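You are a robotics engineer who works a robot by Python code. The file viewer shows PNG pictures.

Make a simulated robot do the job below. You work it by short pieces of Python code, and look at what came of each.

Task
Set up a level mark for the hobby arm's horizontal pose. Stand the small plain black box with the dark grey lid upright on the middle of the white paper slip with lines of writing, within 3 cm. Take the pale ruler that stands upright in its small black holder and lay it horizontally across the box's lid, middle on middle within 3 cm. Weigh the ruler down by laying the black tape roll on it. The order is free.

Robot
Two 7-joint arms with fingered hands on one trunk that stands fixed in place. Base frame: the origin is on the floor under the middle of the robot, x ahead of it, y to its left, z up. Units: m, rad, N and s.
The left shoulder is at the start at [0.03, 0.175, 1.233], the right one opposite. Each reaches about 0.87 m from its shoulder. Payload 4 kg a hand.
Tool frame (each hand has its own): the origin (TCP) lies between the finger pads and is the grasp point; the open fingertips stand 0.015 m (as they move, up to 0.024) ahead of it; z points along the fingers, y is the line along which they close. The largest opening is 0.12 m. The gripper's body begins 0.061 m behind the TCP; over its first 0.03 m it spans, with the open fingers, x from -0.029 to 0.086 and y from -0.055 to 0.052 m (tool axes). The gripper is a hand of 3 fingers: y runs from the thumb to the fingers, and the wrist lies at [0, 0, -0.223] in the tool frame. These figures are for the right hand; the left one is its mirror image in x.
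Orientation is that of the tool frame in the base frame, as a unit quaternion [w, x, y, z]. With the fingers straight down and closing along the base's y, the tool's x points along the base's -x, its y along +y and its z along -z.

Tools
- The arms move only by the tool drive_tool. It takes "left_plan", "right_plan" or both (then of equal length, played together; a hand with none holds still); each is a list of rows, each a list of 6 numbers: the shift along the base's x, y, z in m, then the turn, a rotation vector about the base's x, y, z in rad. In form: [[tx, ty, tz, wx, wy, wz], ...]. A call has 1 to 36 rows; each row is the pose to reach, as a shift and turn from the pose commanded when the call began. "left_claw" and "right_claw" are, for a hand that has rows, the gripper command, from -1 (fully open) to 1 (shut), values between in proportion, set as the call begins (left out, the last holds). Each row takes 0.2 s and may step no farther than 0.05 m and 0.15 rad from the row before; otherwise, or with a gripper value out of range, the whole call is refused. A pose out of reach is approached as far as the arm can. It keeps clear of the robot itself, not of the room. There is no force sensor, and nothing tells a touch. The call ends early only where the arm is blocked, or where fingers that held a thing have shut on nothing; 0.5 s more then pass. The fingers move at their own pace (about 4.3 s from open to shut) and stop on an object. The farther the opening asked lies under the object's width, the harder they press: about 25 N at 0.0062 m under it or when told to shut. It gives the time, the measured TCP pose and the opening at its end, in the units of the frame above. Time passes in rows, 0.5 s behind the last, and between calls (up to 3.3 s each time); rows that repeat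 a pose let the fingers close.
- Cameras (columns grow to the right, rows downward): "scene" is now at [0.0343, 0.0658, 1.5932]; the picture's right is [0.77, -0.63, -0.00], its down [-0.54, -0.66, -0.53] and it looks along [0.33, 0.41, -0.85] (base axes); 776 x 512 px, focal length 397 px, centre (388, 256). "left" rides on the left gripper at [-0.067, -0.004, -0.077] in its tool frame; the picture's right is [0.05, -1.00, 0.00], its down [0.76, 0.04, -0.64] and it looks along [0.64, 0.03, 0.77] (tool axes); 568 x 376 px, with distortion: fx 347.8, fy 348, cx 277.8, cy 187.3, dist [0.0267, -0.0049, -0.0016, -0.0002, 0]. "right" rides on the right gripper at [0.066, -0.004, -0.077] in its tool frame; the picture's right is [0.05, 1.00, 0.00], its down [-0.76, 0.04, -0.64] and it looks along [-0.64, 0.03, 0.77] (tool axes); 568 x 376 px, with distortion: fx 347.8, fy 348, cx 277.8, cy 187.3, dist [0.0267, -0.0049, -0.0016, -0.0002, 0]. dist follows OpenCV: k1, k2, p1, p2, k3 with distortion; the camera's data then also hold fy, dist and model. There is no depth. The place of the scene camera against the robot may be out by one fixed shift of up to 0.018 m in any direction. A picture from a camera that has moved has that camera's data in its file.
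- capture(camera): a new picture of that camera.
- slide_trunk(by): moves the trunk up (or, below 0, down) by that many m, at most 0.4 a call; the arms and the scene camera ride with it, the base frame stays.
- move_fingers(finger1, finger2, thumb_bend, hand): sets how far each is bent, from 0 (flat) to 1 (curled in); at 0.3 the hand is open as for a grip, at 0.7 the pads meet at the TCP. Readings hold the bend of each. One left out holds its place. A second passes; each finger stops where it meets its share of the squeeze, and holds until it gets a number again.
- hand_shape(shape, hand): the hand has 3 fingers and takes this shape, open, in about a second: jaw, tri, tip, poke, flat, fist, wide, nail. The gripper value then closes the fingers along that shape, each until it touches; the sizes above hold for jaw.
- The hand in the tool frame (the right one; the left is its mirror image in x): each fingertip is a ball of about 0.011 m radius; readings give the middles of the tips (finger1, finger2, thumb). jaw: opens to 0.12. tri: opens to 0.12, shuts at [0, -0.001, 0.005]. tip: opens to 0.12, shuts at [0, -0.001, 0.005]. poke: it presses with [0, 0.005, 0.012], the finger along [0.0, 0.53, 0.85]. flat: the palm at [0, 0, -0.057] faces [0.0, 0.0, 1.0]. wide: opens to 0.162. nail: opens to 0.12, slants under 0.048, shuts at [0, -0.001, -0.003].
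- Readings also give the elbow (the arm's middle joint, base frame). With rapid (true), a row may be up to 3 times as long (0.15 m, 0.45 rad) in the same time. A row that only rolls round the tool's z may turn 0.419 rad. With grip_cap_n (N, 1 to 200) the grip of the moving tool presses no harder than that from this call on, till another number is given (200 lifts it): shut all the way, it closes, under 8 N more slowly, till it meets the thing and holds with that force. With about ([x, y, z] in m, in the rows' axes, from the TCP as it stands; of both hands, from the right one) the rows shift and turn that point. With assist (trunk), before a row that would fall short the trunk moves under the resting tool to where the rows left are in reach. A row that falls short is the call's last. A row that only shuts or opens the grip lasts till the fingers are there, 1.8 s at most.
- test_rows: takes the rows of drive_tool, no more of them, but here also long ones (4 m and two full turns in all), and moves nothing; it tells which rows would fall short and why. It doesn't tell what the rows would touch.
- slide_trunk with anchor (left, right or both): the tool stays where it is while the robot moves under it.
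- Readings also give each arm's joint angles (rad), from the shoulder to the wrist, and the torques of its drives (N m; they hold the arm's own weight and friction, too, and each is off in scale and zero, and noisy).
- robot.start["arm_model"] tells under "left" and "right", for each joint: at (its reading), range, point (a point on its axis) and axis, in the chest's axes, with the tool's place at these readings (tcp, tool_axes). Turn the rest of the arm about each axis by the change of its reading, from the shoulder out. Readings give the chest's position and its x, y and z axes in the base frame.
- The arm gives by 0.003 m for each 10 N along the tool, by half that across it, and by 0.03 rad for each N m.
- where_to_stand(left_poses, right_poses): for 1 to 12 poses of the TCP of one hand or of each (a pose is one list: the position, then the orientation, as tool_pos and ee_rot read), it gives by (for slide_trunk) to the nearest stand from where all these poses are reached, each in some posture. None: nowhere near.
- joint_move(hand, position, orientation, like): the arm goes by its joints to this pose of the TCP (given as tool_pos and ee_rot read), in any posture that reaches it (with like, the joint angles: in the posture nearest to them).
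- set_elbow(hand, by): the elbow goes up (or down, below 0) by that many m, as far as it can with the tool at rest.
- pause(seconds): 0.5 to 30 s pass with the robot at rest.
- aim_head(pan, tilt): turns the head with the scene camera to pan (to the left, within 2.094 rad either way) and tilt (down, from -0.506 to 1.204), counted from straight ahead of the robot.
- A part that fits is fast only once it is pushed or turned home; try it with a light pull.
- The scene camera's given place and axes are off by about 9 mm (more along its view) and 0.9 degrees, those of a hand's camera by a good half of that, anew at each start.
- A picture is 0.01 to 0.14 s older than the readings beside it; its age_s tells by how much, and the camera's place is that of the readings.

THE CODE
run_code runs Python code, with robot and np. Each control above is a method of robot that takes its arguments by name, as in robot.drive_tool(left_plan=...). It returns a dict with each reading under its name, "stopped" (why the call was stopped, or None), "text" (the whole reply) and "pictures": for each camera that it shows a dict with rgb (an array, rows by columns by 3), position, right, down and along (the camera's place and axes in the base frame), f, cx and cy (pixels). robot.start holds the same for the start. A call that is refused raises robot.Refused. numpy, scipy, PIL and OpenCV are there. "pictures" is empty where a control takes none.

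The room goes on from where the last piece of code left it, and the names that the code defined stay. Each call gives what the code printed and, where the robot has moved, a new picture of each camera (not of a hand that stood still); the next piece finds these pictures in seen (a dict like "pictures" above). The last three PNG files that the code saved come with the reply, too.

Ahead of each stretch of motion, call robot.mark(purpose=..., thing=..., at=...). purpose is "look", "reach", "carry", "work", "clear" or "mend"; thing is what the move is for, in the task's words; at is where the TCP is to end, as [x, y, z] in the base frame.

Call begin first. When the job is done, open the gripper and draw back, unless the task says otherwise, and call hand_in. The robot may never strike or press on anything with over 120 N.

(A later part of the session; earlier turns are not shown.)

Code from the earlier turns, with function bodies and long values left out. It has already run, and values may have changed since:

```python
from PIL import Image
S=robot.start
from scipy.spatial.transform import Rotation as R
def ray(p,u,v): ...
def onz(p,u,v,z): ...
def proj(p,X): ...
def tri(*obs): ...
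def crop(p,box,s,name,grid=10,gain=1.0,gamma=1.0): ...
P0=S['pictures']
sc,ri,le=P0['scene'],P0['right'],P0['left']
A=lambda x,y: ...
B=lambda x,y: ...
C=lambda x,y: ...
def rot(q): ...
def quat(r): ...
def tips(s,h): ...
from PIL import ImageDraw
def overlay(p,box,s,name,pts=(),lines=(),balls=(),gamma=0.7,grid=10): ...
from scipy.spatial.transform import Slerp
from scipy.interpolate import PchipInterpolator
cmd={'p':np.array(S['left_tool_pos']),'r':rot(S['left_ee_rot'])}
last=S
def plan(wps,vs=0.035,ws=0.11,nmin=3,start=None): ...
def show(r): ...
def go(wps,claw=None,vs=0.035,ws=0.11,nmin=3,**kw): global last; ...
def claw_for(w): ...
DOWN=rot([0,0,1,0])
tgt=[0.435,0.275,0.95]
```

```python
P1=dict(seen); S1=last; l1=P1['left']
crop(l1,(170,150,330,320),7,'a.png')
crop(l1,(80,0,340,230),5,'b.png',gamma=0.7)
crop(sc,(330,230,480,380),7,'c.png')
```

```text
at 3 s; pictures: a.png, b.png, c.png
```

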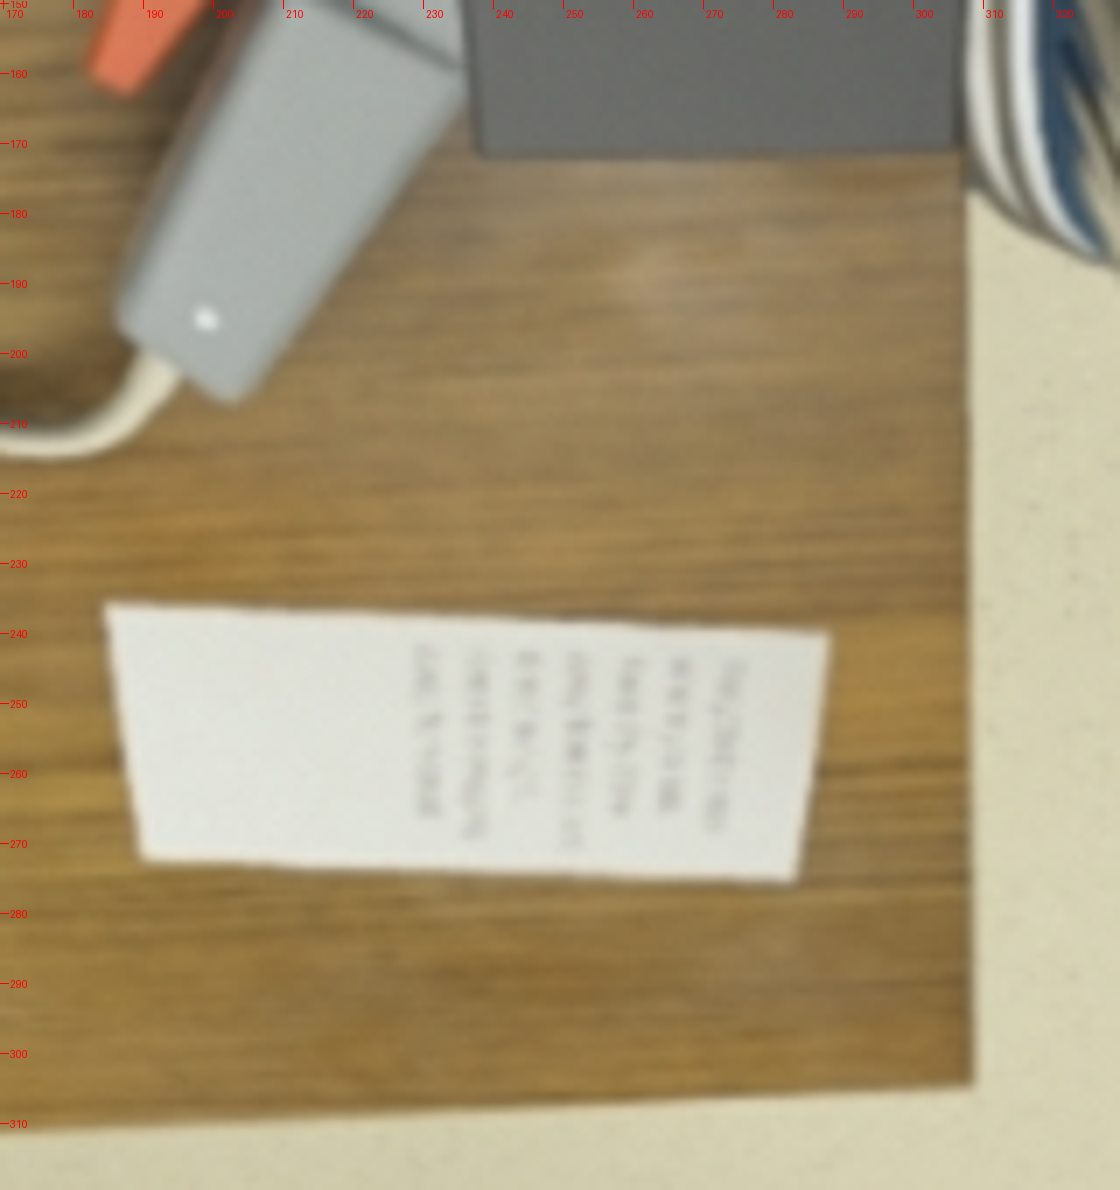

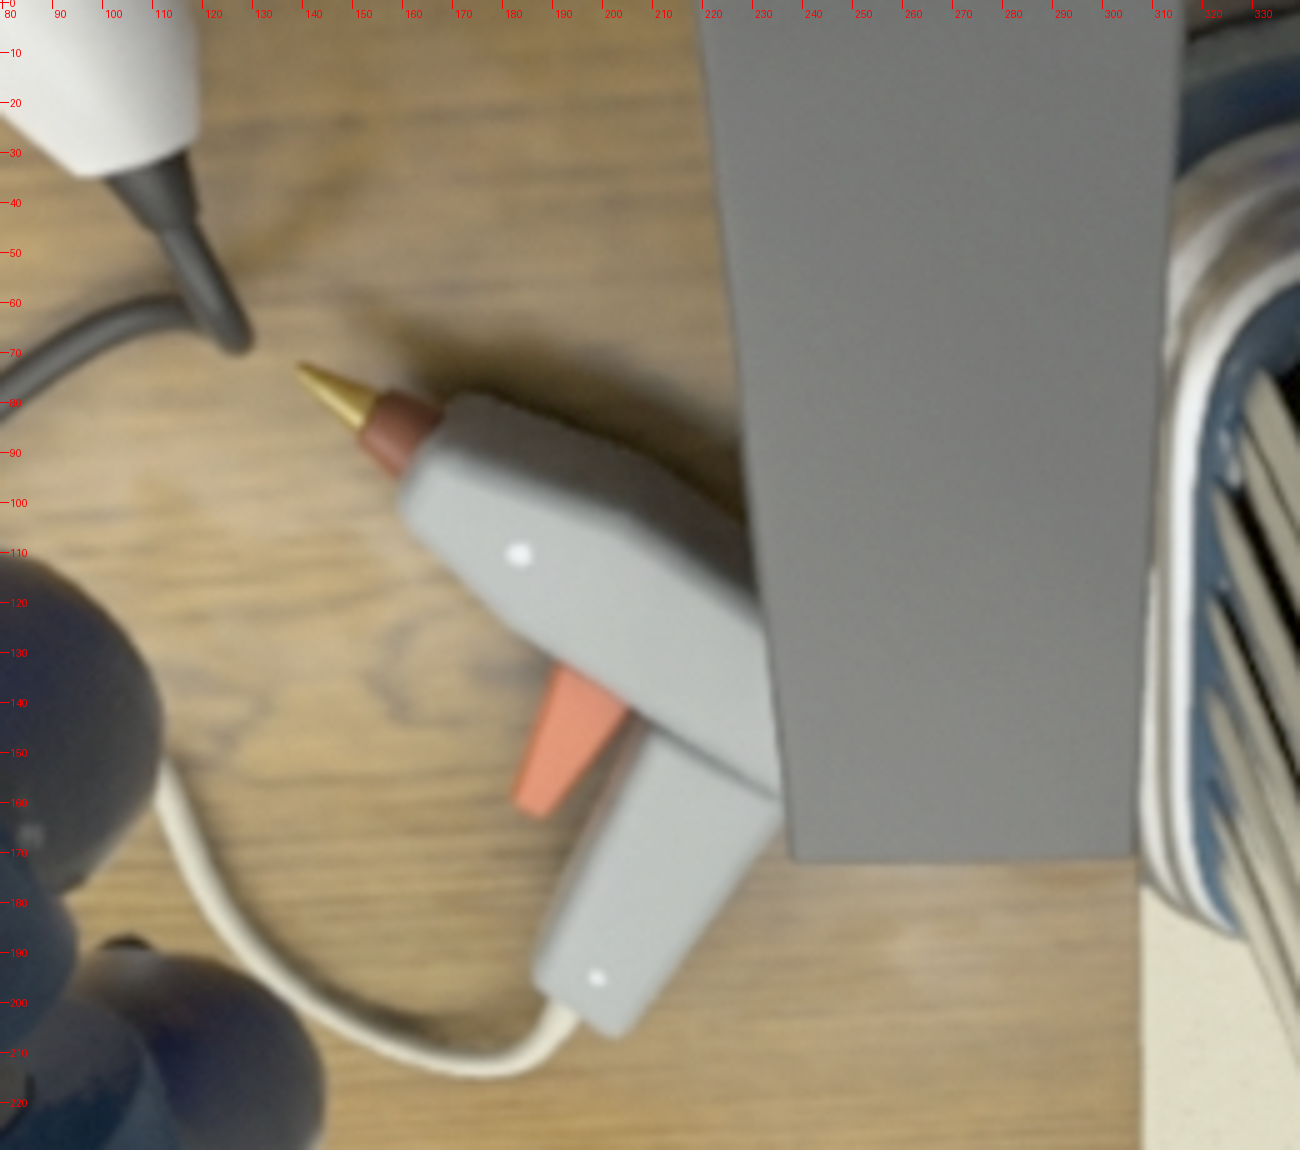

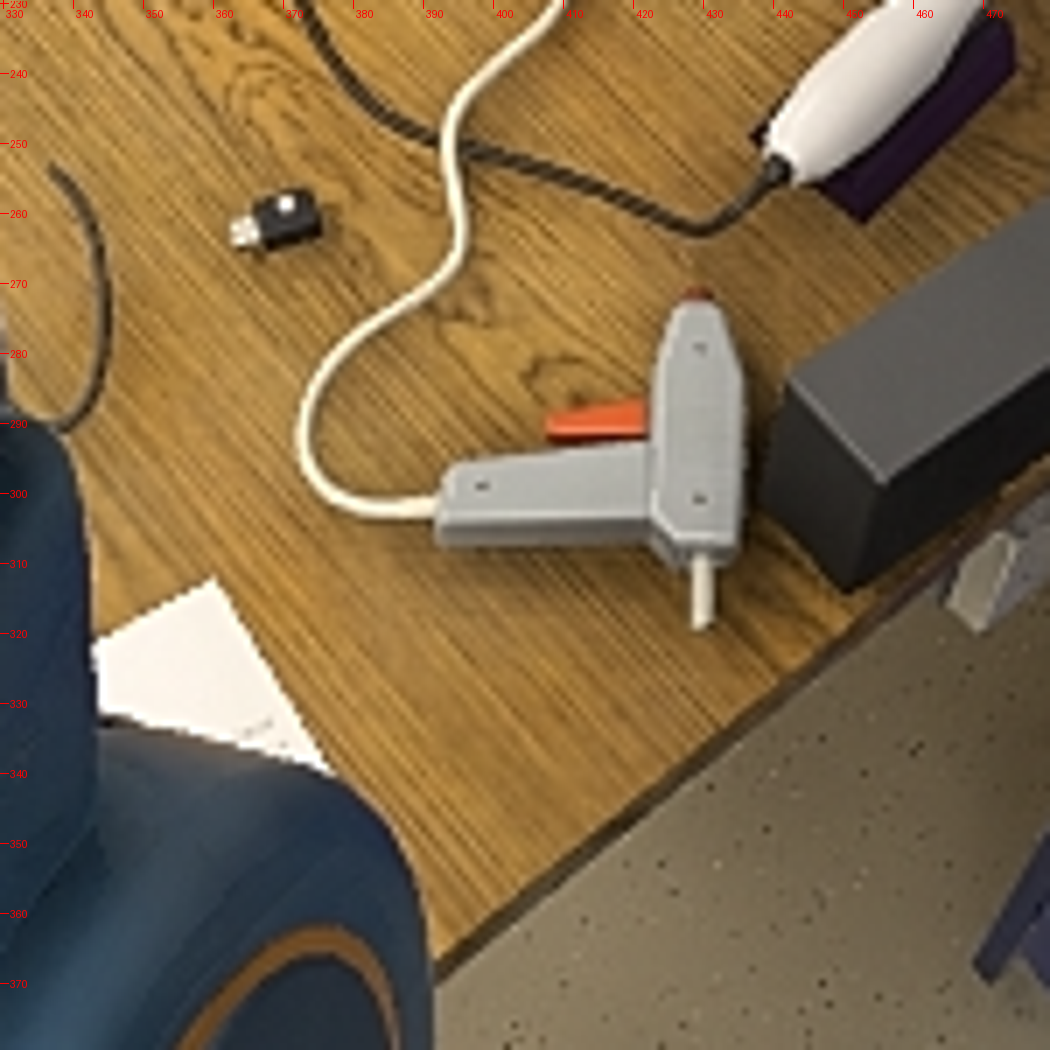

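```python
from scipy.optimize import least_squares
D1=lambda x,y:(l1,170+x/7-.5,150+y/7-.5)
E1=lambda x,y:(l1,80+x/5-.5,y/5-.5)
F0=lambda x,y:(sc,330+x/7-.5,230+y/7-.5)
for p,n in ((sc,'s'),(ri,'r'),(le,'l'),(l1,'l'),(P1['scene'],'s')): p['cam']=n
def corr(p,e):
    M=np.stack([p['right'],p['down'],p['along']],1)
    M2=M@R.from_rotvec(e[3:]).as_matrix();q=dict(p)
    q['position']=p['position']+M@e[:3];q['right'],q['down'],q['along']=M2.T
    return q
par={'s':np.zeros(6),'r':np.zeros(6),'l':np.zeros(6),'zt':np.array([.76]),
 'paper':np.array([.168,.343,-.13,.07,.118]),'box':np.array([.435,.275,0,.115,.045,.07]),
 'hold':np.array([.64,.30,0,.05,.05,.036,.036,.045]),'tc':np.array([.055,.256]),
 'rul':np.array([.61,.30,.91,0,.025])}
def rect(c,yaw,a,b,z,sx,sy):
    return np.array([c[0]+np.cos(yaw)*sx*a/2-np.sin(yaw)*sy*b/2,c[1]+np.sin(yaw)*sx*a/2+np.cos(yaw)*sy*b/2,z])
paper=lambda sx,sy:(lambda P:rect(P['paper'],*P['paper'][2:5],P['zt'][0],sx,sy))
box=lambda sx,sy,t:(lambda P:rect(P['box'],*P['box'][2:5],P['zt'][0]+t*P['box'][5],sx,sy))
hb=lambda sx,sy,dz=0:(lambda P:rect(P['hold'],*P['hold'][2:5],P['zt'][0]+dz,sx,sy))
ht=lambda sx,sy:(lambda P:rect(P['hold'],P['hold'][2],*P['hold'][5:7],P['zt'][0]+P['hold'][7],sx,sy))
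rt=lambda sx:(lambda P:rect(P['rul'],P['rul'][3],P['rul'][4],0,P['rul'][2],sx,0))
obs=[]
def add(f,*os):
    for o in os: obs.append((f,o))
def free(n,*os):
    par[n]=tri(*os)[0]; add(lambda P:P[n],*os)
add(paper(1,1),C(584,319),D1(104,603),F0(214,578))
add(paper(1,-1),C(1058,351),D1(831,633))
add(paper(-1,-1),C(988,598),D1(796,883))
add(paper(-1,1),C(556,572),D1(141,860))
add(lambda P:np.array([*P['tc'],P['zt'][0]]),C(1063,806),D1(975,1086))
add(box(-1,1,1),A(180,757),D1(478,160))
add(box(-1,-1,1),A(290,875),D1(958,153))
add(box(1,-1,1),A(594,651),B(337,143))
add(box(1,1,1),A(487,535),B(571,168))
add(box(-1,1,0),A(146,885));add(box(-1,-1,0),A(247,998));add(box(1,-1,0),B(177,28))
add(hb(-1,-1),A(755,462),B(133,589));add(hb(-1,1),A(636,362),B(316,597));add(hb(1,-1),A(879,361))
add(ht(-1,-1),A(800,357),B(198,703));add(ht(-1,1),A(708,283),B(337,709));add(ht(1,1),A(790,215));add(ht(1,-1),A(883,290))
add(rt(-1),A(835,176),B(477,883));add(rt(1),A(905,115),B(438,1003))
free('scr1',F0(700,347),E1(519,554));free('scr2',F0(482,485),E1(597,978))
free('tip',A(513,172),B(607,676));free('pur',A(443,402),B(512,401))
free('wire',F0(51,165),(le,27,34))
extra=[]
def solve(verbose=True):
    keys=list(par);sz=np.cumsum([0]+[len(par[k]) for k in keys])
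    un=lambda x:{k:x[sz[i]:sz[i+1]] for i,k in enumerate(keys)}
    def res(x):
        P=un(x);r=[];cc={}
        for f,(p,u,v) in obs:
            if id(p) not in cc: cc[id(p)]=corr(p,P[p['cam']])
            r+=list((proj(cc[id(p)],f(P))[0]-[u,v])/(0.5 if p['cam']=='s' else 0.8))
        r+=list(P['s']/[.01,.01,.012,.01,.01,.01])
        for k in 'rl': r+=list(P[k]/[.003,.003,.004,.006,.006,.006])
        for g in extra: r+=list(np.atleast_1d(g(P)))
        return np.array(r)
    o=least_squares(res,np.concatenate([par[k] for k in keys]),x_scale=0.01)
    sd=un(np.sqrt(np.diag(np.linalg.pinv(o.jac.T@o.jac))));par.update(un(o.x))
    if verbose:
        for k in keys: print(k,par[k],'+-',sd[k])
        print('res',np.round(o.fun,1))
solve()
```

```text
s [ 0.0537  0.0604 -0.1473  0.072  -0.1007  0.0193] +- [0.0055 0.0051 0.0056 0.0049 0.0048 0.0053]
r [-0.0091  0.0107 -0.0036 -0.019   0.0181  0.0017] +- [0.0025 0.0026 0.003  0.0044 0.0046 0.0048]
l [-0.019  -0.0038  0.0254 -0.0288 -0.0016  0.0347] +- [0.0024 0.0026 0.0032 0.0044 0.0049 0.0025]
zt [0.7398] +- [0.0034]
paper [ 0.1386  0.3626 -0.1337  0.0684  0.1234] +- [0.0032 0.0032 0.0069 0.001  0.0008]
box [ 0.4174  0.2984 -0.0338  0.134   0.047   0.0953] +- [0.0027 0.0025 0.0085 0.0016 0.0006 0.0016]
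hold [0.6729 0.3487 0.0067 0.0671 0.0564 0.043  0.0433 0.0454] +- [0.0039 0.0032 0.0152 0.0018 0.0013 0.0015 0.0012 0.0013]
tc [0.0177 0.275 ] +- [0.0038 0.0036]
rul [0.5901 0.2856 0.9676 0.1856 0.0316] +- [0.0049 0.0045 0.0051 0.0306 0.0014]
scr1 [0.3646 0.3672 0.7752] +- [0.0029 0.0028 0.0034]
scr2 [0.2664 0.3818 0.7611] +- [0.003  0.003  0.0035]
tip [0.6542 0.4662 0.7592] +- [0.0058 0.0061 0.0074]
pur [0.5895 0.4301 0.7069] +- [0.0049 0.0054 0.0077]
wire [0.2367 0.7398 0.6843] +- [0.0036 0.0057 0.0075]
res [ -6.    3.2  -0.    4.8  15.5   4.3  -2.7  -0.1   1.4   1.7  -1.7  -1.9
   2.8  -1.3  -3.8   1.    1.5   1.5  -1.8  -0.    1.7  -0.5  -4.8  -1.4
  -2.3   0.5  -7.6  -5.3   5.   -2.9  -2.1  -6.2  -0.1  -0.2  -1.1  -0.6
  -4.5  -1.5   3.    4.    0.6   0.4  -0.3  -1.7   2.9  -0.7   1.9  -0.2
   3.4   1.7   0.8  -0.4   3.5   0.5  -0.8  -1.1   0.6   0.   -1.    0.
   1.8  -0.1  -0.8   1.9  -0.7   0.    0.4   1.8   0.8   1.   -2.8   1.2
  -1.1   1.6   6.    6.1  -3.3   1.6   5.    5.8  -3.9   1.8  -0.7   1.9
   0.4   1.7  -0.1   1.4   0.6   1.  -18.1 -16.7  11.5  -9.9   5.4   6.
 -12.3   7.2 -10.1   1.9  -3.    3.6  -0.9  -3.2   3.    0.3  -6.3  -1.3
   6.3  -4.8  -0.3   5.8]
at 3 s; pictures: none, as the robot has not moved
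```

```python
obs=obs[:-2]
free('wire',F0(51,165),(le,155,31))
for k in 'srl': par[k]=np.zeros(6)
solve()
for a,b in [(C(584,319),D1(104,603)),(C(1058,351),D1(831,633)),(C(988,598),D1(796,883)),(C(556,572),D1(141,860)),(C(1063,806),D1(975,1086))]: print(tri(a,b))
```

```text
s [-0.0073 -0.0082 -0.0125 -0.0112 -0.0072 -0.0015] +- [0.0054 0.0051 0.0049 0.0055 0.0053 0.0053]
r [ 0.0001 -0.0013  0.0081 -0.001  -0.0064 -0.0003] +- [0.0024 0.0026 0.003  0.0045 0.0047 0.0049]
l [ 0.0009  0.0032 -0.0028 -0.011   0.0016  0.0125] +- [0.0024 0.0026 0.0031 0.0044 0.0048 0.0024]
zt [0.7632] +- [0.0032]
paper [ 0.1604  0.339  -0.1354  0.0698  0.1202] +- [0.0031 0.0031 0.0069 0.001  0.0008]
box [ 0.4141  0.2778 -0.0492  0.1108  0.0449  0.0881] +- [0.0026 0.0025 0.0085 0.0014 0.0006 0.0016]
hold [0.6377 0.3147 0.0121 0.0604 0.0503 0.0396 0.0369 0.042 ] +- [0.0036 0.003  0.0147 0.0017 0.0011 0.0013 0.001  0.0012]
tc [0.044  0.2516] +- [0.0036 0.0035]
rul [0.5931 0.2943 0.9324 0.1466 0.0307] +- [0.0039 0.0033 0.0039 0.0306 0.0012]
scr1 [0.3732 0.3488 0.7867] +- [0.0028 0.0027 0.0033]
scr2 [0.2846 0.3557 0.7864] +- [0.0029 0.0029 0.0033]
tip [0.6084 0.4038 0.7977] +- [0.0043 0.0041 0.0051]
pur [0.5503 0.3687 0.7611] +- [0.0038 0.0037 0.0052]
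wire [0.2522 0.5558 0.7658] +- [0.0032 0.0035 0.0051]
res [ 0.2  0.4 -0.4  0.2  0.6 -0.3  0.6  0.1 -0.3  0.2 -0.   0.1 -0.3 -0.3
  0.4  0.4 -0.1 -0.3  0.6 -0.  -0.6  0.2 -0.4 -1.9  0.4 -0.2 -0.1 -0.6
 -0.1 -0.2  0.8  0.4  0.2  0.5 -0.8  0.9 -0.2 -0.1 -0.3  0.8 -0.2  1.5
  0.5  0.1  0.   0.5  0.2  0.5 -0.2  0.1 -0.5 -0.1  0.3  0.2 -0.6  0.1
 -0.1  0.5 -0.6 -0.3  0.   0.1  0.1  0.2 -0.2 -0.1  1.4  0.2  0.9 -0.3
 -0.6 -1.4 -0.9 -0.9 -0.  -0.   0.  -0.   0.2  0.2 -0.2  0.   0.1 -0.3
 -0.1 -0.2  0.1 -0.3 -0.1 -0.2  0.3  0.2 -0.2  0.1 -0.7 -0.8 -1.  -1.1
 -0.7 -0.2  0.  -0.4  2.  -0.2 -1.1 -0.1  0.3  1.1 -0.7 -1.8  0.3  2.1]
(array([0.208 , 0.3954, 0.7569]), [0.0021, 0.0021])
(array([0.1928, 0.2765, 0.7557]), [0.0019, 0.0019])
(array([0.1241, 0.2852, 0.756 ]), [0.0017, 0.0017])
(array([0.139 , 0.4044, 0.7567]), [0.0021, 0.0021])
(array([0.049 , 0.2519, 0.7527]), [0.0019, 0.0019])
at 3 s; pictures: none, as the robot has not moved
```

```python
Rz=lambda a:R.from_rotvec([0,0,a]); Rx=lambda a:R.from_rotvec([a,0,0]); Ry=lambda a:R.from_rotvec([0,a,0])
g=[0.416,0.278,0.822]; rg=Rz(-0.045)*DOWN
robot.mark(purpose='reach',thing='small black box with the dark grey lid',at=g)
go([([0.418,0.278,0.89],rg),(g,rg)],claw=claw_for(0.075),vs=0.025)
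```

```text
stopped None
t 4.6
left_tool_pos [0.4141, 0.2761, 0.8202]
left_ee_rot [-0.001, 0.021, 1.0, -0.001]
left_grip_width 0.0743
left_bend [0.45, 0.45, 0.45]
left_fingertips [[-0.0146, 0.0478, 0.0043], [0.0147, 0.0483, 0.0055], [-0.0002, -0.049, 0.0033]]
left_joint angles [0.171, 1.042, -0.274, 1.866, -0.59, 0.175, 1.806]
left_joint torques [-5.63, -14.93, 0.53, -1.62, 0.06, -0.06, -0.02]
left_elbow [0.3278, 0.2831, 1.3415]
chest position [-0.0, 0.0, 1.2327]
at 5 s; pictures: scene, left
```

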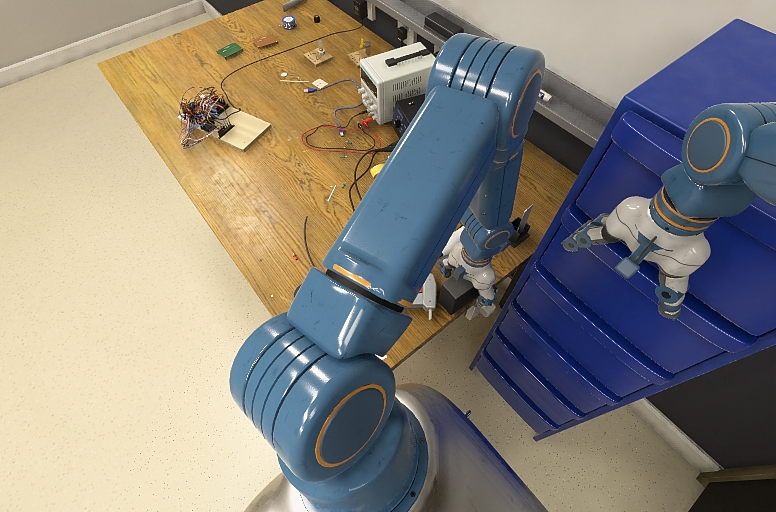

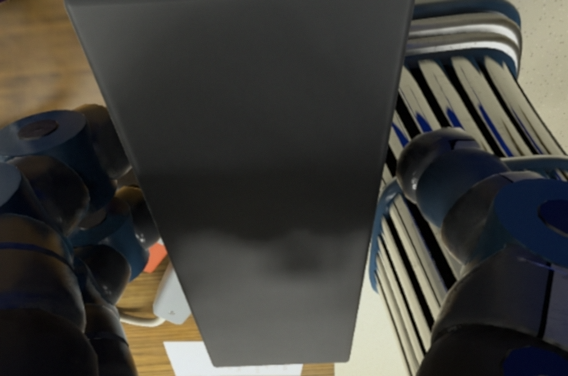

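```python
P2=dict(seen);S2=last;l2=P2['left'];l2['cam']='l'
crop(l2,(140,300,380,376),5,'a.png',gamma=0.7)
crop(l2,(40,0,440,60),3,'b.png',gamma=0.6,grid=20)
print(l2['position'],l2['age_s'])
```

```text
[0.4797 0.2696 0.8982] 0.039
at 5 s; pictures: a.png, b.png
```

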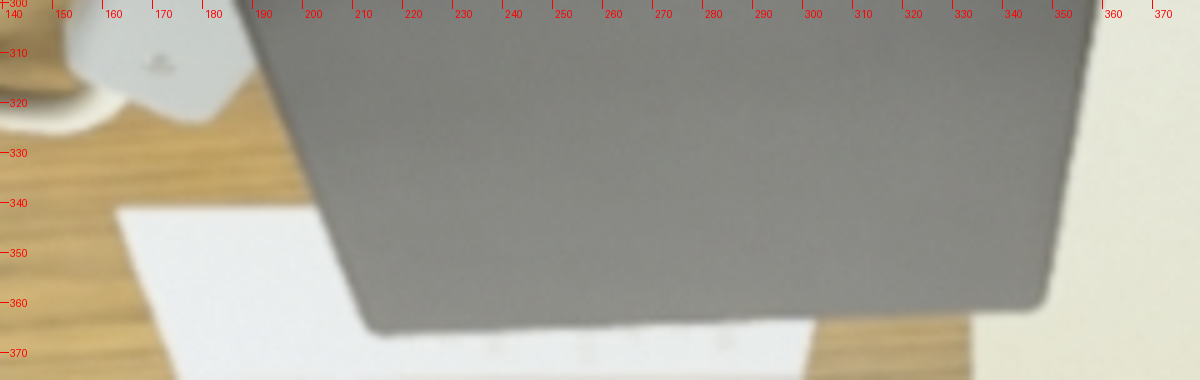

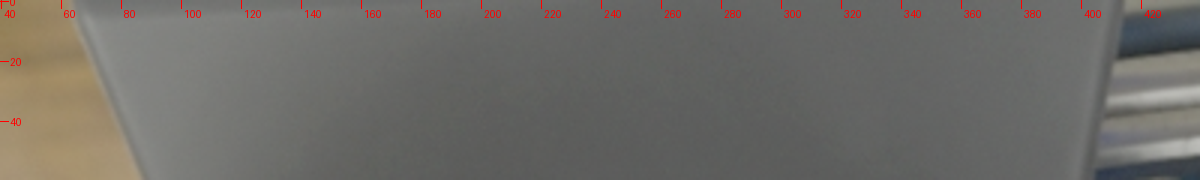

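```python
G2=lambda x,y:(l2,140+x/5-.5,300+y/5-.5)
add(box(-1,1,1),G2(368,337));add(box(-1,-1,1),G2(1046,311));add(paper(1,1),G2(114,207));add(lambda P:P['scr2'],G2(159,62))
add(box(1,1,1),(l2,63,0));add(box(1,-1,1),(l2,416,-6))
solve()
```

```text
s [-0.0077 -0.0105 -0.0142 -0.0129 -0.0083  0.0019] +- [0.0051 0.0049 0.0039 0.0052 0.005  0.004 ]
r [-0.0002 -0.0016  0.0066  0.0001 -0.0063  0.0004] +- [0.0024 0.0024 0.0028 0.0044 0.0045 0.0048]
l [ 0.0001  0.0028 -0.0019 -0.0148 -0.0011  0.0121] +- [0.0024 0.0025 0.0027 0.0027 0.0028 0.0023]
zt [0.763] +- [0.0029]
paper [ 0.1585  0.341  -0.1376  0.0701  0.12  ] +- [0.0027 0.0027 0.0065 0.0009 0.0007]
box [ 0.4132  0.2786 -0.0622  0.1102  0.0449  0.0888] +- [0.0025 0.0024 0.0035 0.0008 0.0003 0.0008]
hold [0.6368 0.315  0.0098 0.0604 0.0504 0.0395 0.037  0.0422] +- [0.0031 0.0027 0.0143 0.0016 0.0011 0.0013 0.001  0.0012]
tc [0.0416 0.2538] +- [0.0031 0.003 ]
rul [0.5925 0.2946 0.9326 0.1444 0.0307] +- [0.0035 0.0032 0.0038 0.0306 0.0012]
scr1 [0.3724 0.3502 0.7868] +- [0.0027 0.0026 0.0032]
scr2 [0.2833 0.357  0.7858] +- [0.0027 0.0026 0.0029]
tip [0.6075 0.4041 0.7978] +- [0.0039 0.0038 0.0049]
pur [0.5494 0.3693 0.7609] +- [0.0035 0.0036 0.005 ]
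wire [0.2511 0.5571 0.7675] +- [0.0028 0.0031 0.0046]
res [ 0.5  0.3  0.   0.1  0.2  0.1  0.9  0.1 -0.4  0.3 -0.   0.3 -0.4 -0.4
  0.6  0.4  0.2 -0.5  0.7  0.1 -0.7  0.  -0.2 -2.5  0.1 -0.  -0.3 -1.1
 -0.2  0.8  0.9  0.9  0.4  0.1 -0.4  1.2 -0.5  0.4  0.   0.3 -0.3  1.1
  0.4 -0.2  0.1  0.5  0.3  0.5 -0.2  0.1 -0.5 -0.   0.4  0.2 -0.6  0.2
 -0.1  0.5 -0.6 -0.2  0.1  0.1  0.   0.2 -0.2 -0.1  1.3  0.3  0.9 -0.2
 -0.6 -1.3 -0.9 -0.8 -0.1 -0.2  0.1 -0.   0.1  0.7  0.5 -0.3  0.1 -0.2
 -0.  -0.2  0.  -0.2 -0.1 -0.1  0.2  0.1 -0.1  0.1 -3.1 -0.8 -4.8  0.8
 -1.  -0.2 -0.6  0.2  1.5  7.   1.4 -7.  -0.8 -1.1 -1.2 -1.3 -0.8  0.2
 -0.1 -0.5  1.7  0.  -1.1  0.1  0.   0.9 -0.5 -2.5 -0.2  2. ]
at 5 s; pictures: none, as the robot has not moved
```

```python
obs=obs[:-2]; solve(False); print({k:par[k] for k in ('zt','box','paper','l')})
def grip(c,n=1,**kw):
    global last
    last=robot.drive_tool(left_plan=[[0]*6]*n,left_claw=c,**kw); show(last); return last
grip(1.0)
print(last['text'])
```

```text
{'zt': array([0.7625]), 'box': array([ 0.4136,  0.2772, -0.0474,  0.1105,  0.0449,  0.0893]), 'paper': array([ 0.1591,  0.3377, -0.1358,  0.0699,  0.12  ]), 'l': array([ 0.0006,  0.0034, -0.0013, -0.0118,  0.005 ,  0.0129])}
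stopped None
t 7.2
left_tool_pos [0.4141, 0.2771, 0.8223]
left_ee_rot [-0.001, 0.021, 1.0, -0.001]
left_grip_width 0.0413
left_bend [0.56, 0.56, 0.57]
left_fingertips [[-0.0152, 0.0319, 0.0052], [0.0143, 0.0324, 0.0046], [-0.0004, -0.0311, 0.0031]]
left_joint angles [0.173, 1.038, -0.274, 1.868, -0.59, 0.175, 1.805]
left_joint torques [-5.73, -16.12, 0.77, -1.17, 0.02, 0.08, -0.05]
left_elbow [0.3248, 0.2826, 1.342]
chest position [0.0001, 0.0001, 1.2327]
t: 7.2
left_tool_pos: [0.4141, 0.2771, 0.8223]
left_ee_rot: [-0.001, 0.021, 1.0, -0.001]
left_grip_width: 0.0413
left_shape: jaw
left_bend: [0.56, 0.56, 0.57]
left_fingertips: [[-0.0152, 0.0319, 0.0052], [0.0143, 0.0324, 0.0046], [-0.0004, -0.0311, 0.0031]]
left_joint angles: [0.173, 1.038, -0.274, 1.868, -0.59, 0.175, 1.805]
left_joint torques: [-5.73, -16.12, 0.77, -1.17, 0.02, 0.08, -0.05]
left_elbow: [0.3248, 0.2826, 1.342]
right_tool_pos: [0.4411, 0.0742, 1.1303]
right_ee_rot: [-0.001, -0.001, 1.0, 0.0]
right_grip_width: 0.12
right_shape: jaw
right_bend: [0.3, 0.3, 0.3]
right_fingertips: [[0.0146, 0.07, 0.0038], [-0.0146, 0.0703, 0.0054], [0.0, -0.0725, 0.0027]]
right_joint angles: [-0.447, 0.757, 0.206, 1.611, -0.494, 1.054, -0.651]
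right_joint torques: [-5.34, -15.09, 4.78, -4.52, -0.01, -0.01, 0.0]
right_elbow: [0.2563, -0.1399, 1.4776]
left joints allow a turn about the tool's z of: [5.411, -2.793]
trunk travel left (down, up): [-0.295, 0.245]
chest position: [0.0001, 0.0001, 1.2327]
chest axes: [[1.0, 0.0, -0.0005], [0.0, 1.0, -0.0001], [0.0005, 0.0001, 1.0]]
head pan, tilt: [0.885, 1.016]
at 7 s; pictures: scene, left
```

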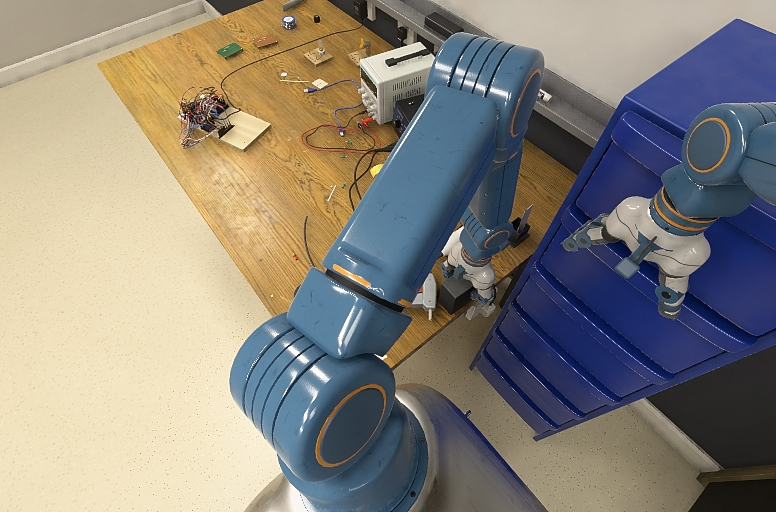

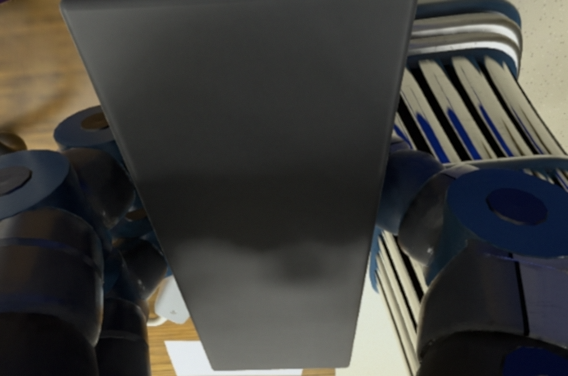

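```python
P3=dict(seen);S3=last
AM=S['arm_model']['left'];q0=np.array(AM['at']);AX=np.array(AM['axis']);PT=np.array(AM['point']);RG=np.array(AM['range'])
def fk(q,zc=1.2327):
    Rm=np.eye(3);t=np.zeros(3);pts=[]
    for i in range(7):
        pts.append(Rm@PT[i]+t+[0,0,zc])
        Ri=R.from_rotvec(AX[i]/np.linalg.norm(AX[i])*(q[i]-q0[i])).as_matrix()
        t=t+Rm@(PT[i]-Ri@PT[i]);Rm=Rm@Ri
    return Rm@AM['tcp']+t+[0,0,zc],R.from_matrix(Rm@np.array(AM['tool_axes']).T),np.array(pts)
def ik(p,r,qi,zc=1.2327,w=0.003):
    def f(q):
        a,b,_=fk(q,zc);return np.r_[a-p,0.3*(b*r.inv()).as_rotvec(),w*(q-qi)]
    o=least_squares(f,np.clip(qi,RG[:,0]+.03,RG[:,1]-.03),bounds=(RG[:,0]+.02,RG[:,1]-.02));return o.x,np.linalg.norm(o.fun[:6])
print(fk(last['left_joint angles'])[0])
qn=np.array(last['left_joint angles'])
b=np.radians(65)
rp=Ry(-np.radians(75))*DOWN
print('pick z',rp.apply([0,0,1]));qp,e=ik(np.array([.598,.297,.91]),rp,qn);print(qp,e,fk(qp)[2][[3,5]])
for psi in (-.4,-.136,0,.3,.6):
    r=Rz(psi)*Rx(-np.pi/2)*Ry(-b)*DOWN
    p=np.array([.16,.338,.855])+Rz(psi).apply([0,.062,0])
    q,e=ik(p,r,np.array([1.8,.8,0,1.9,0,0,0]),w=0.001)
    print(psi,p,r.apply([0,0,1]),q,round(e,4),fk(q)[2][[3,5]].ravel())
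    print('   ',robot.where_to_stand(left_poses=[[*p,*quat(r)]])['text'][:200])
```

```text
[0.413  0.2769 0.8226]
pick z [ 0.9659  0.     -0.2588]
[ 0.3717  1.2056 -0.185   1.7833 -0.3982 -1.2398  1.4369] 7.646834960988953e-05 [[0.3286 0.3206 1.2712]
 [0.383  0.2971 0.9677]]
-0.4 [0.1841 0.3951 0.855 ] [ 0.6702 -0.7422 -0.    ] [1.8306 1.3921 0.4084 1.3794 0.4031 1.4646 0.2984] 0.0 [-0.0422  0.4901  1.1462  0.035   0.5603  0.8551]
    by: -0.1
-0.136 [0.1684 0.3994 0.855 ] [ 0.8406 -0.5416 -0.    ] [2.0223 1.4059 0.47   1.5189 0.4874 1.3277 0.2281] 0.0 [-0.1013  0.4714  1.1491 -0.0187  0.52    0.8551]
    by: 0.0
0 [0.16  0.4   0.855] [ 0.9063 -0.4226 -0.    ] [2.1251 1.4247 0.5014 1.5907 0.5292 1.2573 0.1818] 0.0 [-0.1314  0.456   1.1486 -0.0417  0.4941  0.8551]
    by: 0.0
0.3 [0.1417 0.3972 0.855 ] [ 0.9907 -0.1359 -0.    ] [ 2.2314  1.4309  0.416   1.7437  0.7913  1.2079 -0.0751] 0.0 [-0.1639  0.4358  1.1523 -0.0788  0.4275  0.8551]
    by: 0.0
0.6 [0.125  0.3892 0.855 ] [ 0.9866  0.1629 -0.    ] [ 2.2313  1.4507  0.2496  1.8812  1.1233  1.3223 -0.4017] 0.0 [-0.1686  0.43    1.1453 -0.0946  0.353   0.8551]
    by: 0.0
at 7 s; pictures: scene
```

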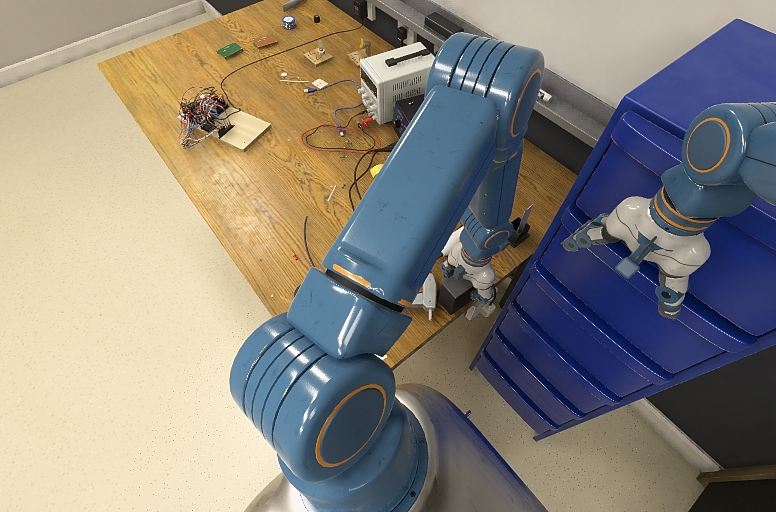

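```python
psi=-0.136; rb=Rz(psi)*DOWN; pb=np.array([0.161,0.339,0.8225])
wps=[([0.414,0.279,0.885],rg),([0.36,0.292,0.905],None),([0.21,0.33,0.895],rb),(pb+[0,0,0.018],rb)]
print(robot.test_rows(left_plan=plan(wps,vs=0.028)[0])['text'])
robot.mark(purpose='carry',thing='small black box with the dark grey lid',at=pb.tolist())
go(wps,vs=0.028)
```

```text
every row is in reach
left fingertips at the last pose, as now bent (base frame): [[0.179, 0.369, 0.836], [0.149, 0.373, 0.836], [0.156, 0.308, 0.838]]
stopped None
t 10.7
left_tool_pos [0.1598, 0.3398, 0.8407]
left_ee_rot [0.001, 0.066, 0.998, 0.003]
left_grip_width 0.0413
left_bend [0.56, 0.56, 0.57]
left_fingertips [[-0.0152, 0.0319, 0.0052], [0.0143, 0.0324, 0.0046], [-0.0004, -0.0311, 0.0031]]
left_joint angles [0.215, 1.101, -0.815, 2.512, -0.705, -0.665, 1.492]
left_joint torques [-4.37, -11.92, -3.28, 3.16, 0.11, 0.02, 0.02]
left_elbow [0.3261, 0.3017, 1.3216]
chest position [-0.0001, 0.0002, 1.2325]
at 11 s; pictures: scene, left
```

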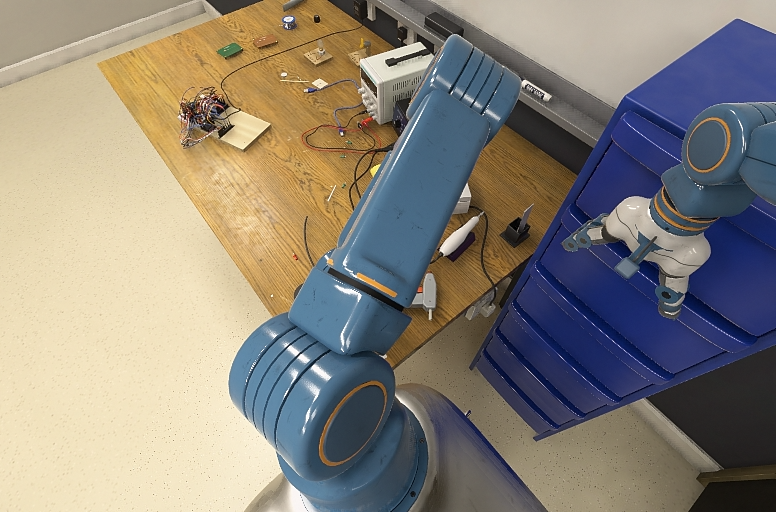

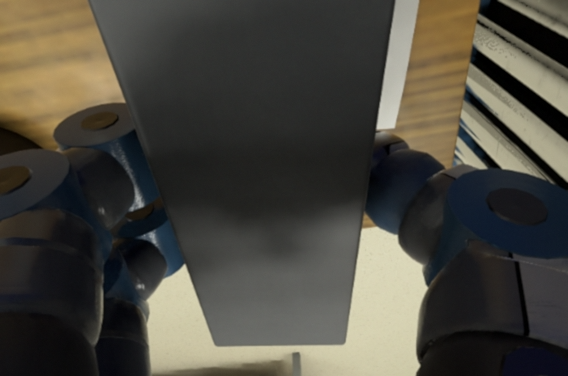

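```python
P4=dict(seen);S4=last;l4=P4['left'];l3=P3['left'];l4['cam']=l3['cam']='l'
from scipy.ndimage import map_coordinates,gaussian_filter
def edgepts(p,a,b,n=12,w=5):
    im=gaussian_filter(p['rgb'].astype(float),(0.8,0.8,0));a=np.array(a,float);b=np.array(b,float)
    d=(b-a)/np.linalg.norm(b-a);nn=np.array([-d[1],d[0]]);out=[];s=np.arange(-w,w+.01,.1)
    for t in np.linspace(0,1,n):
        c=a+(b-a)*t;g=0
        for k in(-1,0,1):
            q=c+k*d+s[:,None]*nn
            g=g+np.stack([map_coordinates(im[...,j],[q[:,1],q[:,0]],order=3,mode='nearest') for j in range(3)],1)
        m=np.linalg.norm(np.gradient(g,axis=0),axis=1);out.append(c+s[m.argmax()]*nn)
    return np.array(out)
def lidfit(p,L,Rr,Fa,W=0.045):
    pc=corr(p,par['l']);N=[]
    for e in (L,Rr,Fa):
        D=np.array([ray(pc,*q)[1] for q in e]);N.append(np.linalg.svd(D)[2][-1])
    ax=np.cross(N[0],N[1]);ax/=np.linalg.norm(ax);ax*=np.sign(ax[0])
    ay=np.cross(N[2],ax);ay/=np.linalg.norm(ay);ay*=np.sign(ay[1]);az=np.cross(ax,ay)
    c=[np.cross(N[i],N[2]) for i in(0,1)];c=[-v/(v@az) for v in c];k=W/np.linalg.norm(c[0]-c[1])
    mid=pc['position']+k*(c[0]+c[1])/2+ax*0.055
    return mid,ax,az
print(lidfit(l3,np.vstack([edgepts(l3,(64,15),(99,98)),edgepts(l3,(194,322),(209,358))]),np.vstack([edgepts(l3,(412,30),(386,160)),edgepts(l3,(363,300),(352,358))]),edgepts(l3,(222,368),(342,367))),S3['left_tool_pos'])
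print(lidfit(l4,np.vstack([edgepts(l4,(91,5),(124,95)),edgepts(l4,(189,275),(213,338))]),np.vstack([edgepts(l4,(394,5),(377,122)),edgepts(l4,(361,235),(347,336))]),edgepts(l4,(224,345),(338,344))),S4['left_tool_pos'])
lc=corr(l4,par['l'])
overlay(lc,(0,0,568,376),2,'a.png',lines=[[paper(*s)(par) for s in[(1,1),(1,-1),(-1,-1),(-1,1),(1,1)]]],balls=tips(S4,'left'),grid=50)
c=robot.capture(camera='left');l4b=c['pictures']['left']
print(lidfit(l4b,np.vstack([edgepts(l4b,(91,5),(124,95)),edgepts(l4b,(189,275),(213,338))]),np.vstack([edgepts(l4b,(394,5),(377,122)),edgepts(l4b,(361,235),(347,336))]),edgepts(l4b,(224,345),(338,344))),c.get('t'))
```

```text
(array([0.4133, 0.2784, 0.8528]), array([ 0.9987, -0.0502, -0.0028]), array([0.0034, 0.0121, 0.9999])) [0.4141, 0.2771, 0.8223]
(array([0.1596, 0.3413, 0.8638]), array([ 0.9901, -0.1396, -0.0121]), array([0.0148, 0.0186, 0.9997])) [0.1598, 0.3398, 0.8407]
(array([0.1596, 0.3413, 0.8638]), array([ 0.9901, -0.1396, -0.012 ]), array([0.0148, 0.0187, 0.9997])) None
at 11 s; pictures: a.png
```

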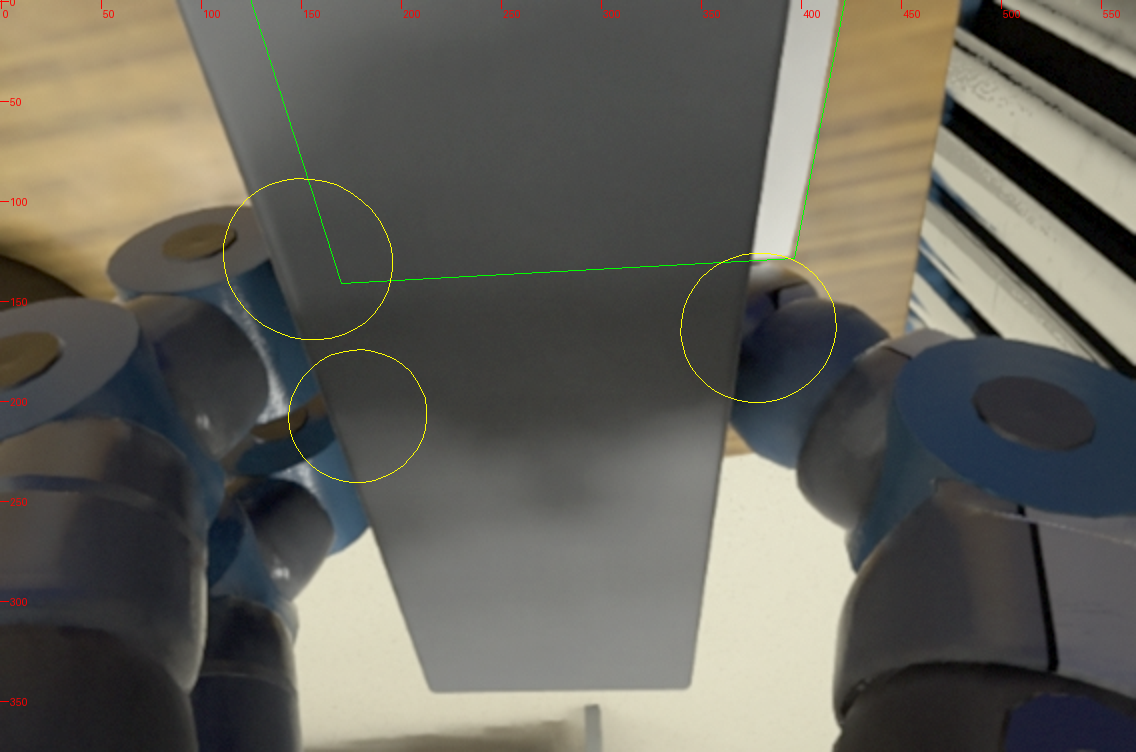

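```python
pb=np.array([0.1605,0.338,0.8300])
robot.mark(purpose='carry',thing='small black box with the dark grey lid',at=pb.tolist())
go([(pb,rb)],nmin=4)
c=last['pictures'].get('left') or robot.capture(camera='left')['pictures']['left']
print(lidfit(c,np.vstack([edgepts(c,(91,5),(124,95)),edgepts(c,(189,275),(213,338))]),np.vstack([edgepts(c,(394,5),(377,122)),edgepts(c,(361,235),(347,336))]),edgepts(c,(224,345),(338,344))))
```

```text
stopped None
t 11.7
left_tool_pos [0.1603, 0.3385, 0.8317]
left_ee_rot [0.002, 0.067, 0.998, 0.0]
left_grip_width 0.0413
left_bend [0.56, 0.56, 0.57]
left_fingertips [[-0.0152, 0.0319, 0.0052], [0.0143, 0.0324, 0.0046], [-0.0004, -0.0311, 0.0031]]
left_joint angles [0.232, 1.129, -0.796, 2.489, -0.691, -0.679, 1.489]
left_joint torques [-3.92, -11.62, -2.8, 2.88, 0.06, 0.01, 0.0]
left_elbow [0.3246, 0.3089, 1.3127]
chest position [-0.0001, 0.0002, 1.2325]
(array([0.1607, 0.3389, 0.8536]), array([ 0.9907, -0.1358, -0.0049]), array([0.0084, 0.0249, 0.9997]))
at 12 s; pictures: scene, left
```

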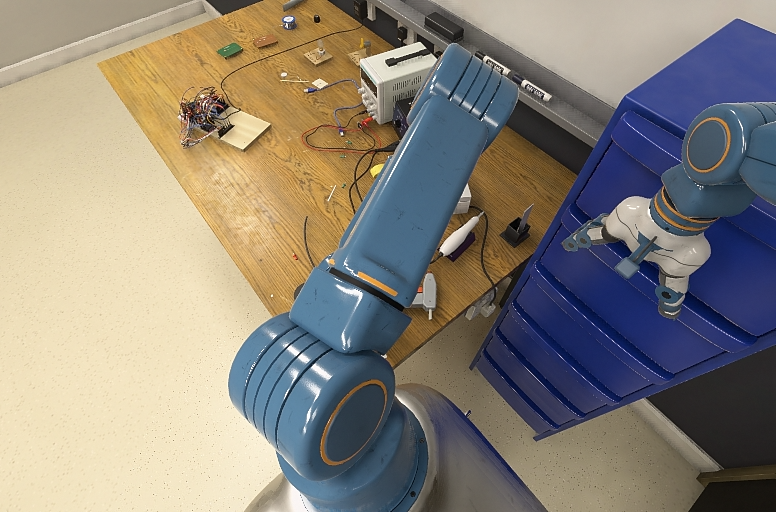

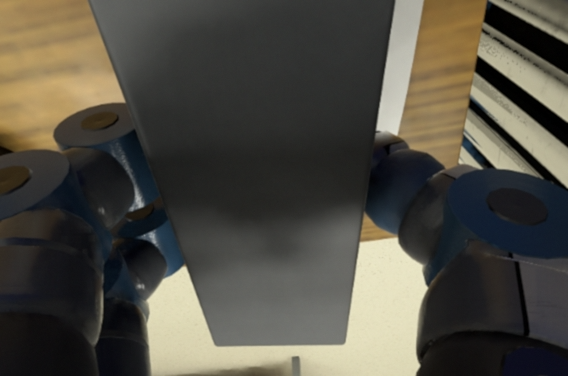

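```python
robot.mark(purpose='clear',thing='small black box with the dark grey lid',at=pb.tolist())
grip(claw_for(0.068))
c=last['pictures'].get('left') or robot.capture(camera='left')['pictures']['left']; l5=c; l5['cam']='l'
print(lidfit(c,edgepts(c,(91,5),(213,338),30),edgepts(c,(394,5),(347,336),30),edgepts(c,(224,345),(338,344))))
rpre=Ry(-np.radians(75))*DOWN
wps=[([0.19,0.334,0.895],rb),([0.30,0.315,0.94],Ry(-.35)*DOWN),([0.515,0.297,0.935],rpre)]
print(robot.test_rows(left_plan=plan(wps)[0])['text'])
```

```text
stopped None
t 13.1
left_tool_pos [0.1606, 0.3385, 0.8315]
left_ee_rot [0.002, 0.067, 0.998, 0.0]
left_grip_width 0.0667
left_bend [0.48, 0.48, 0.47]
left_fingertips [[-0.0151, 0.0443, 0.0048], [0.015, 0.0442, 0.0054], [-0.0003, -0.046, 0.0027]]
left_joint angles [0.232, 1.129, -0.794, 2.489, -0.691, -0.677, 1.489]
left_joint torques [-4.01, -11.42, -2.69, 2.62, 0.07, 0.01, 0.0]
left_elbow [0.3246, 0.3089, 1.3127]
chest position [-0.0001, 0.0, 1.2325]
(array([0.1598, 0.3391, 0.8528]), array([ 0.9915, -0.1283,  0.0219]), array([-0.01  ,  0.0921,  0.9957]))
left hand would fall short: row 4, 5 (row 4: joint 4 at its end (1 is at the shoulder); short by 0.03 m and 0.087 rad; another posture of the arm reaches the last pose; with assist the robot looks for a place from which the rows are in reach)
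left fingertips at the last pose, as now bent (base frame): [[0.523, 0.341, 0.949], [0.515, 0.341, 0.92], [0.517, 0.251, 0.935]]
at 13 s; pictures: scene, left
```

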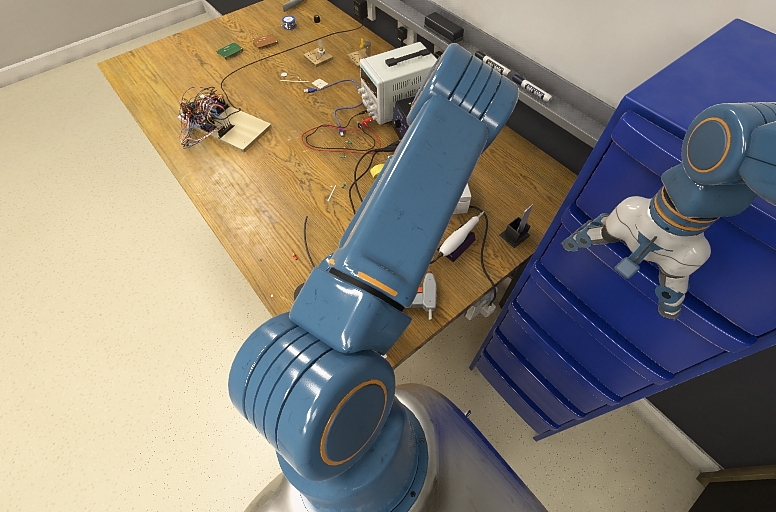

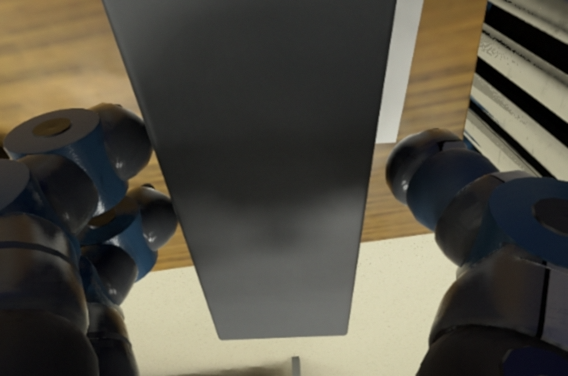

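```python
print(lidfit(c,np.vstack([edgepts(c,(104,4),(140,110),15),edgepts(c,(184,235),(216,330),15)]),edgepts(c,(395,5),(348,328),30),edgepts(c,(226,339),(340,335))))
print(lidfit(l2,np.vstack([edgepts(l2,(68,15),(101,98)),edgepts(l2,(194,322),(209,358))]),np.vstack([edgepts(l2,(409,30),(384,160)),edgepts(l2,(359,300),(349,355))]),edgepts(l2,(222,366),(342,362))))
wps=[([0.205,0.332,0.882],rb),([0.31,0.317,0.915],Rz(-.08)*Ry(-.2)*DOWN),([0.515,0.297,0.935],rpre)]
print(robot.test_rows(left_plan=plan(wps)[0])['text'])
print(np.array(plan(wps)[0]))
```

```text
(array([0.1607, 0.3378, 0.8508]), array([ 0.9909, -0.1346, -0.0021]), array([ 0.002 , -0.0008,  1.    ]))
(array([0.413 , 0.2771, 0.8516]), array([ 0.9987, -0.05  , -0.0006]), array([ 0.0006, -0.    ,  1.    ]))
every row is in reach
left fingertips at the last pose, as now bent (base frame): [[0.523, 0.341, 0.949], [0.515, 0.341, 0.92], [0.517, 0.251, 0.935]]
[[ 0.0061 -0.0008  0.0103  0.      0.      0.    ]
 [ 0.0197 -0.0026  0.0294  0.      0.      0.    ]
 [ 0.043  -0.0058  0.0511  0.      0.      0.    ]
 [ 0.0723 -0.01    0.0648 -0.0061 -0.0561  0.0157]
 [ 0.1066 -0.0152  0.0758 -0.0126 -0.1158  0.0325]
 [ 0.1389 -0.0197  0.0832 -0.019  -0.1755  0.0492]
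 [ 0.1646 -0.0227  0.0871 -0.0255 -0.2623  0.0595]
 [ 0.1891 -0.0256  0.0904 -0.0319 -0.3668  0.0655]
 [ 0.2128 -0.0283  0.0934 -0.0383 -0.4712  0.0715]
 [ 0.2357 -0.0309  0.096  -0.0447 -0.5756  0.0774]
 [ 0.2574 -0.0333  0.0983 -0.0511 -0.6801  0.0831]
 [ 0.2779 -0.0354  0.1003 -0.0575 -0.7845  0.0888]
 [ 0.2969 -0.0373  0.102  -0.0638 -0.889   0.0944]
 [ 0.3143 -0.0388  0.1033 -0.0701 -0.9934  0.1   ]
 [ 0.3298 -0.04    0.1042 -0.0764 -1.0979  0.1054]
 [ 0.3433 -0.0407  0.1048 -0.0827 -1.2024  0.1107]
 [ 0.351  -0.041   0.105  -0.0869 -1.272   0.1143]
 [ 0.3545 -0.041   0.105  -0.089  -1.3069  0.116 ]]
at 13 s; pictures: scene
```

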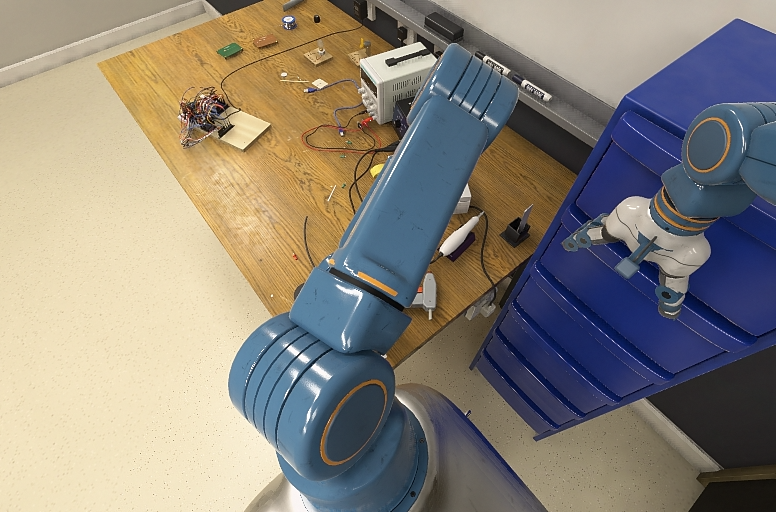

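```python
BOX=np.array([0.1607,0.3378,0.851])
robot.mark(purpose='reach',thing='pale ruler',at=[0.515,0.297,0.935])
go(wps)
```

```text
stopped None
t 17.2
left_tool_pos [0.5148, 0.2977, 0.9355]
left_ee_rot [0.61, 0.002, 0.792, -0.001]
left_grip_width 0.0675
left_bend [0.48, 0.47, 0.47]
left_fingertips [[-0.0151, 0.0443, 0.0048], [0.0152, 0.0453, 0.0046], [-0.0003, -0.046, 0.0027]]
left_joint angles [0.208, 1.168, -0.449, 2.105, -0.374, -1.553, 1.567]
left_joint torques [-5.22, -14.8, -0.23, -0.41, 0.12, -1.22, -0.04]
left_elbow [0.338, 0.2858, 1.2961]
chest position [0.0001, -0.0004, 1.2335]
at 17 s; pictures: scene, left
```

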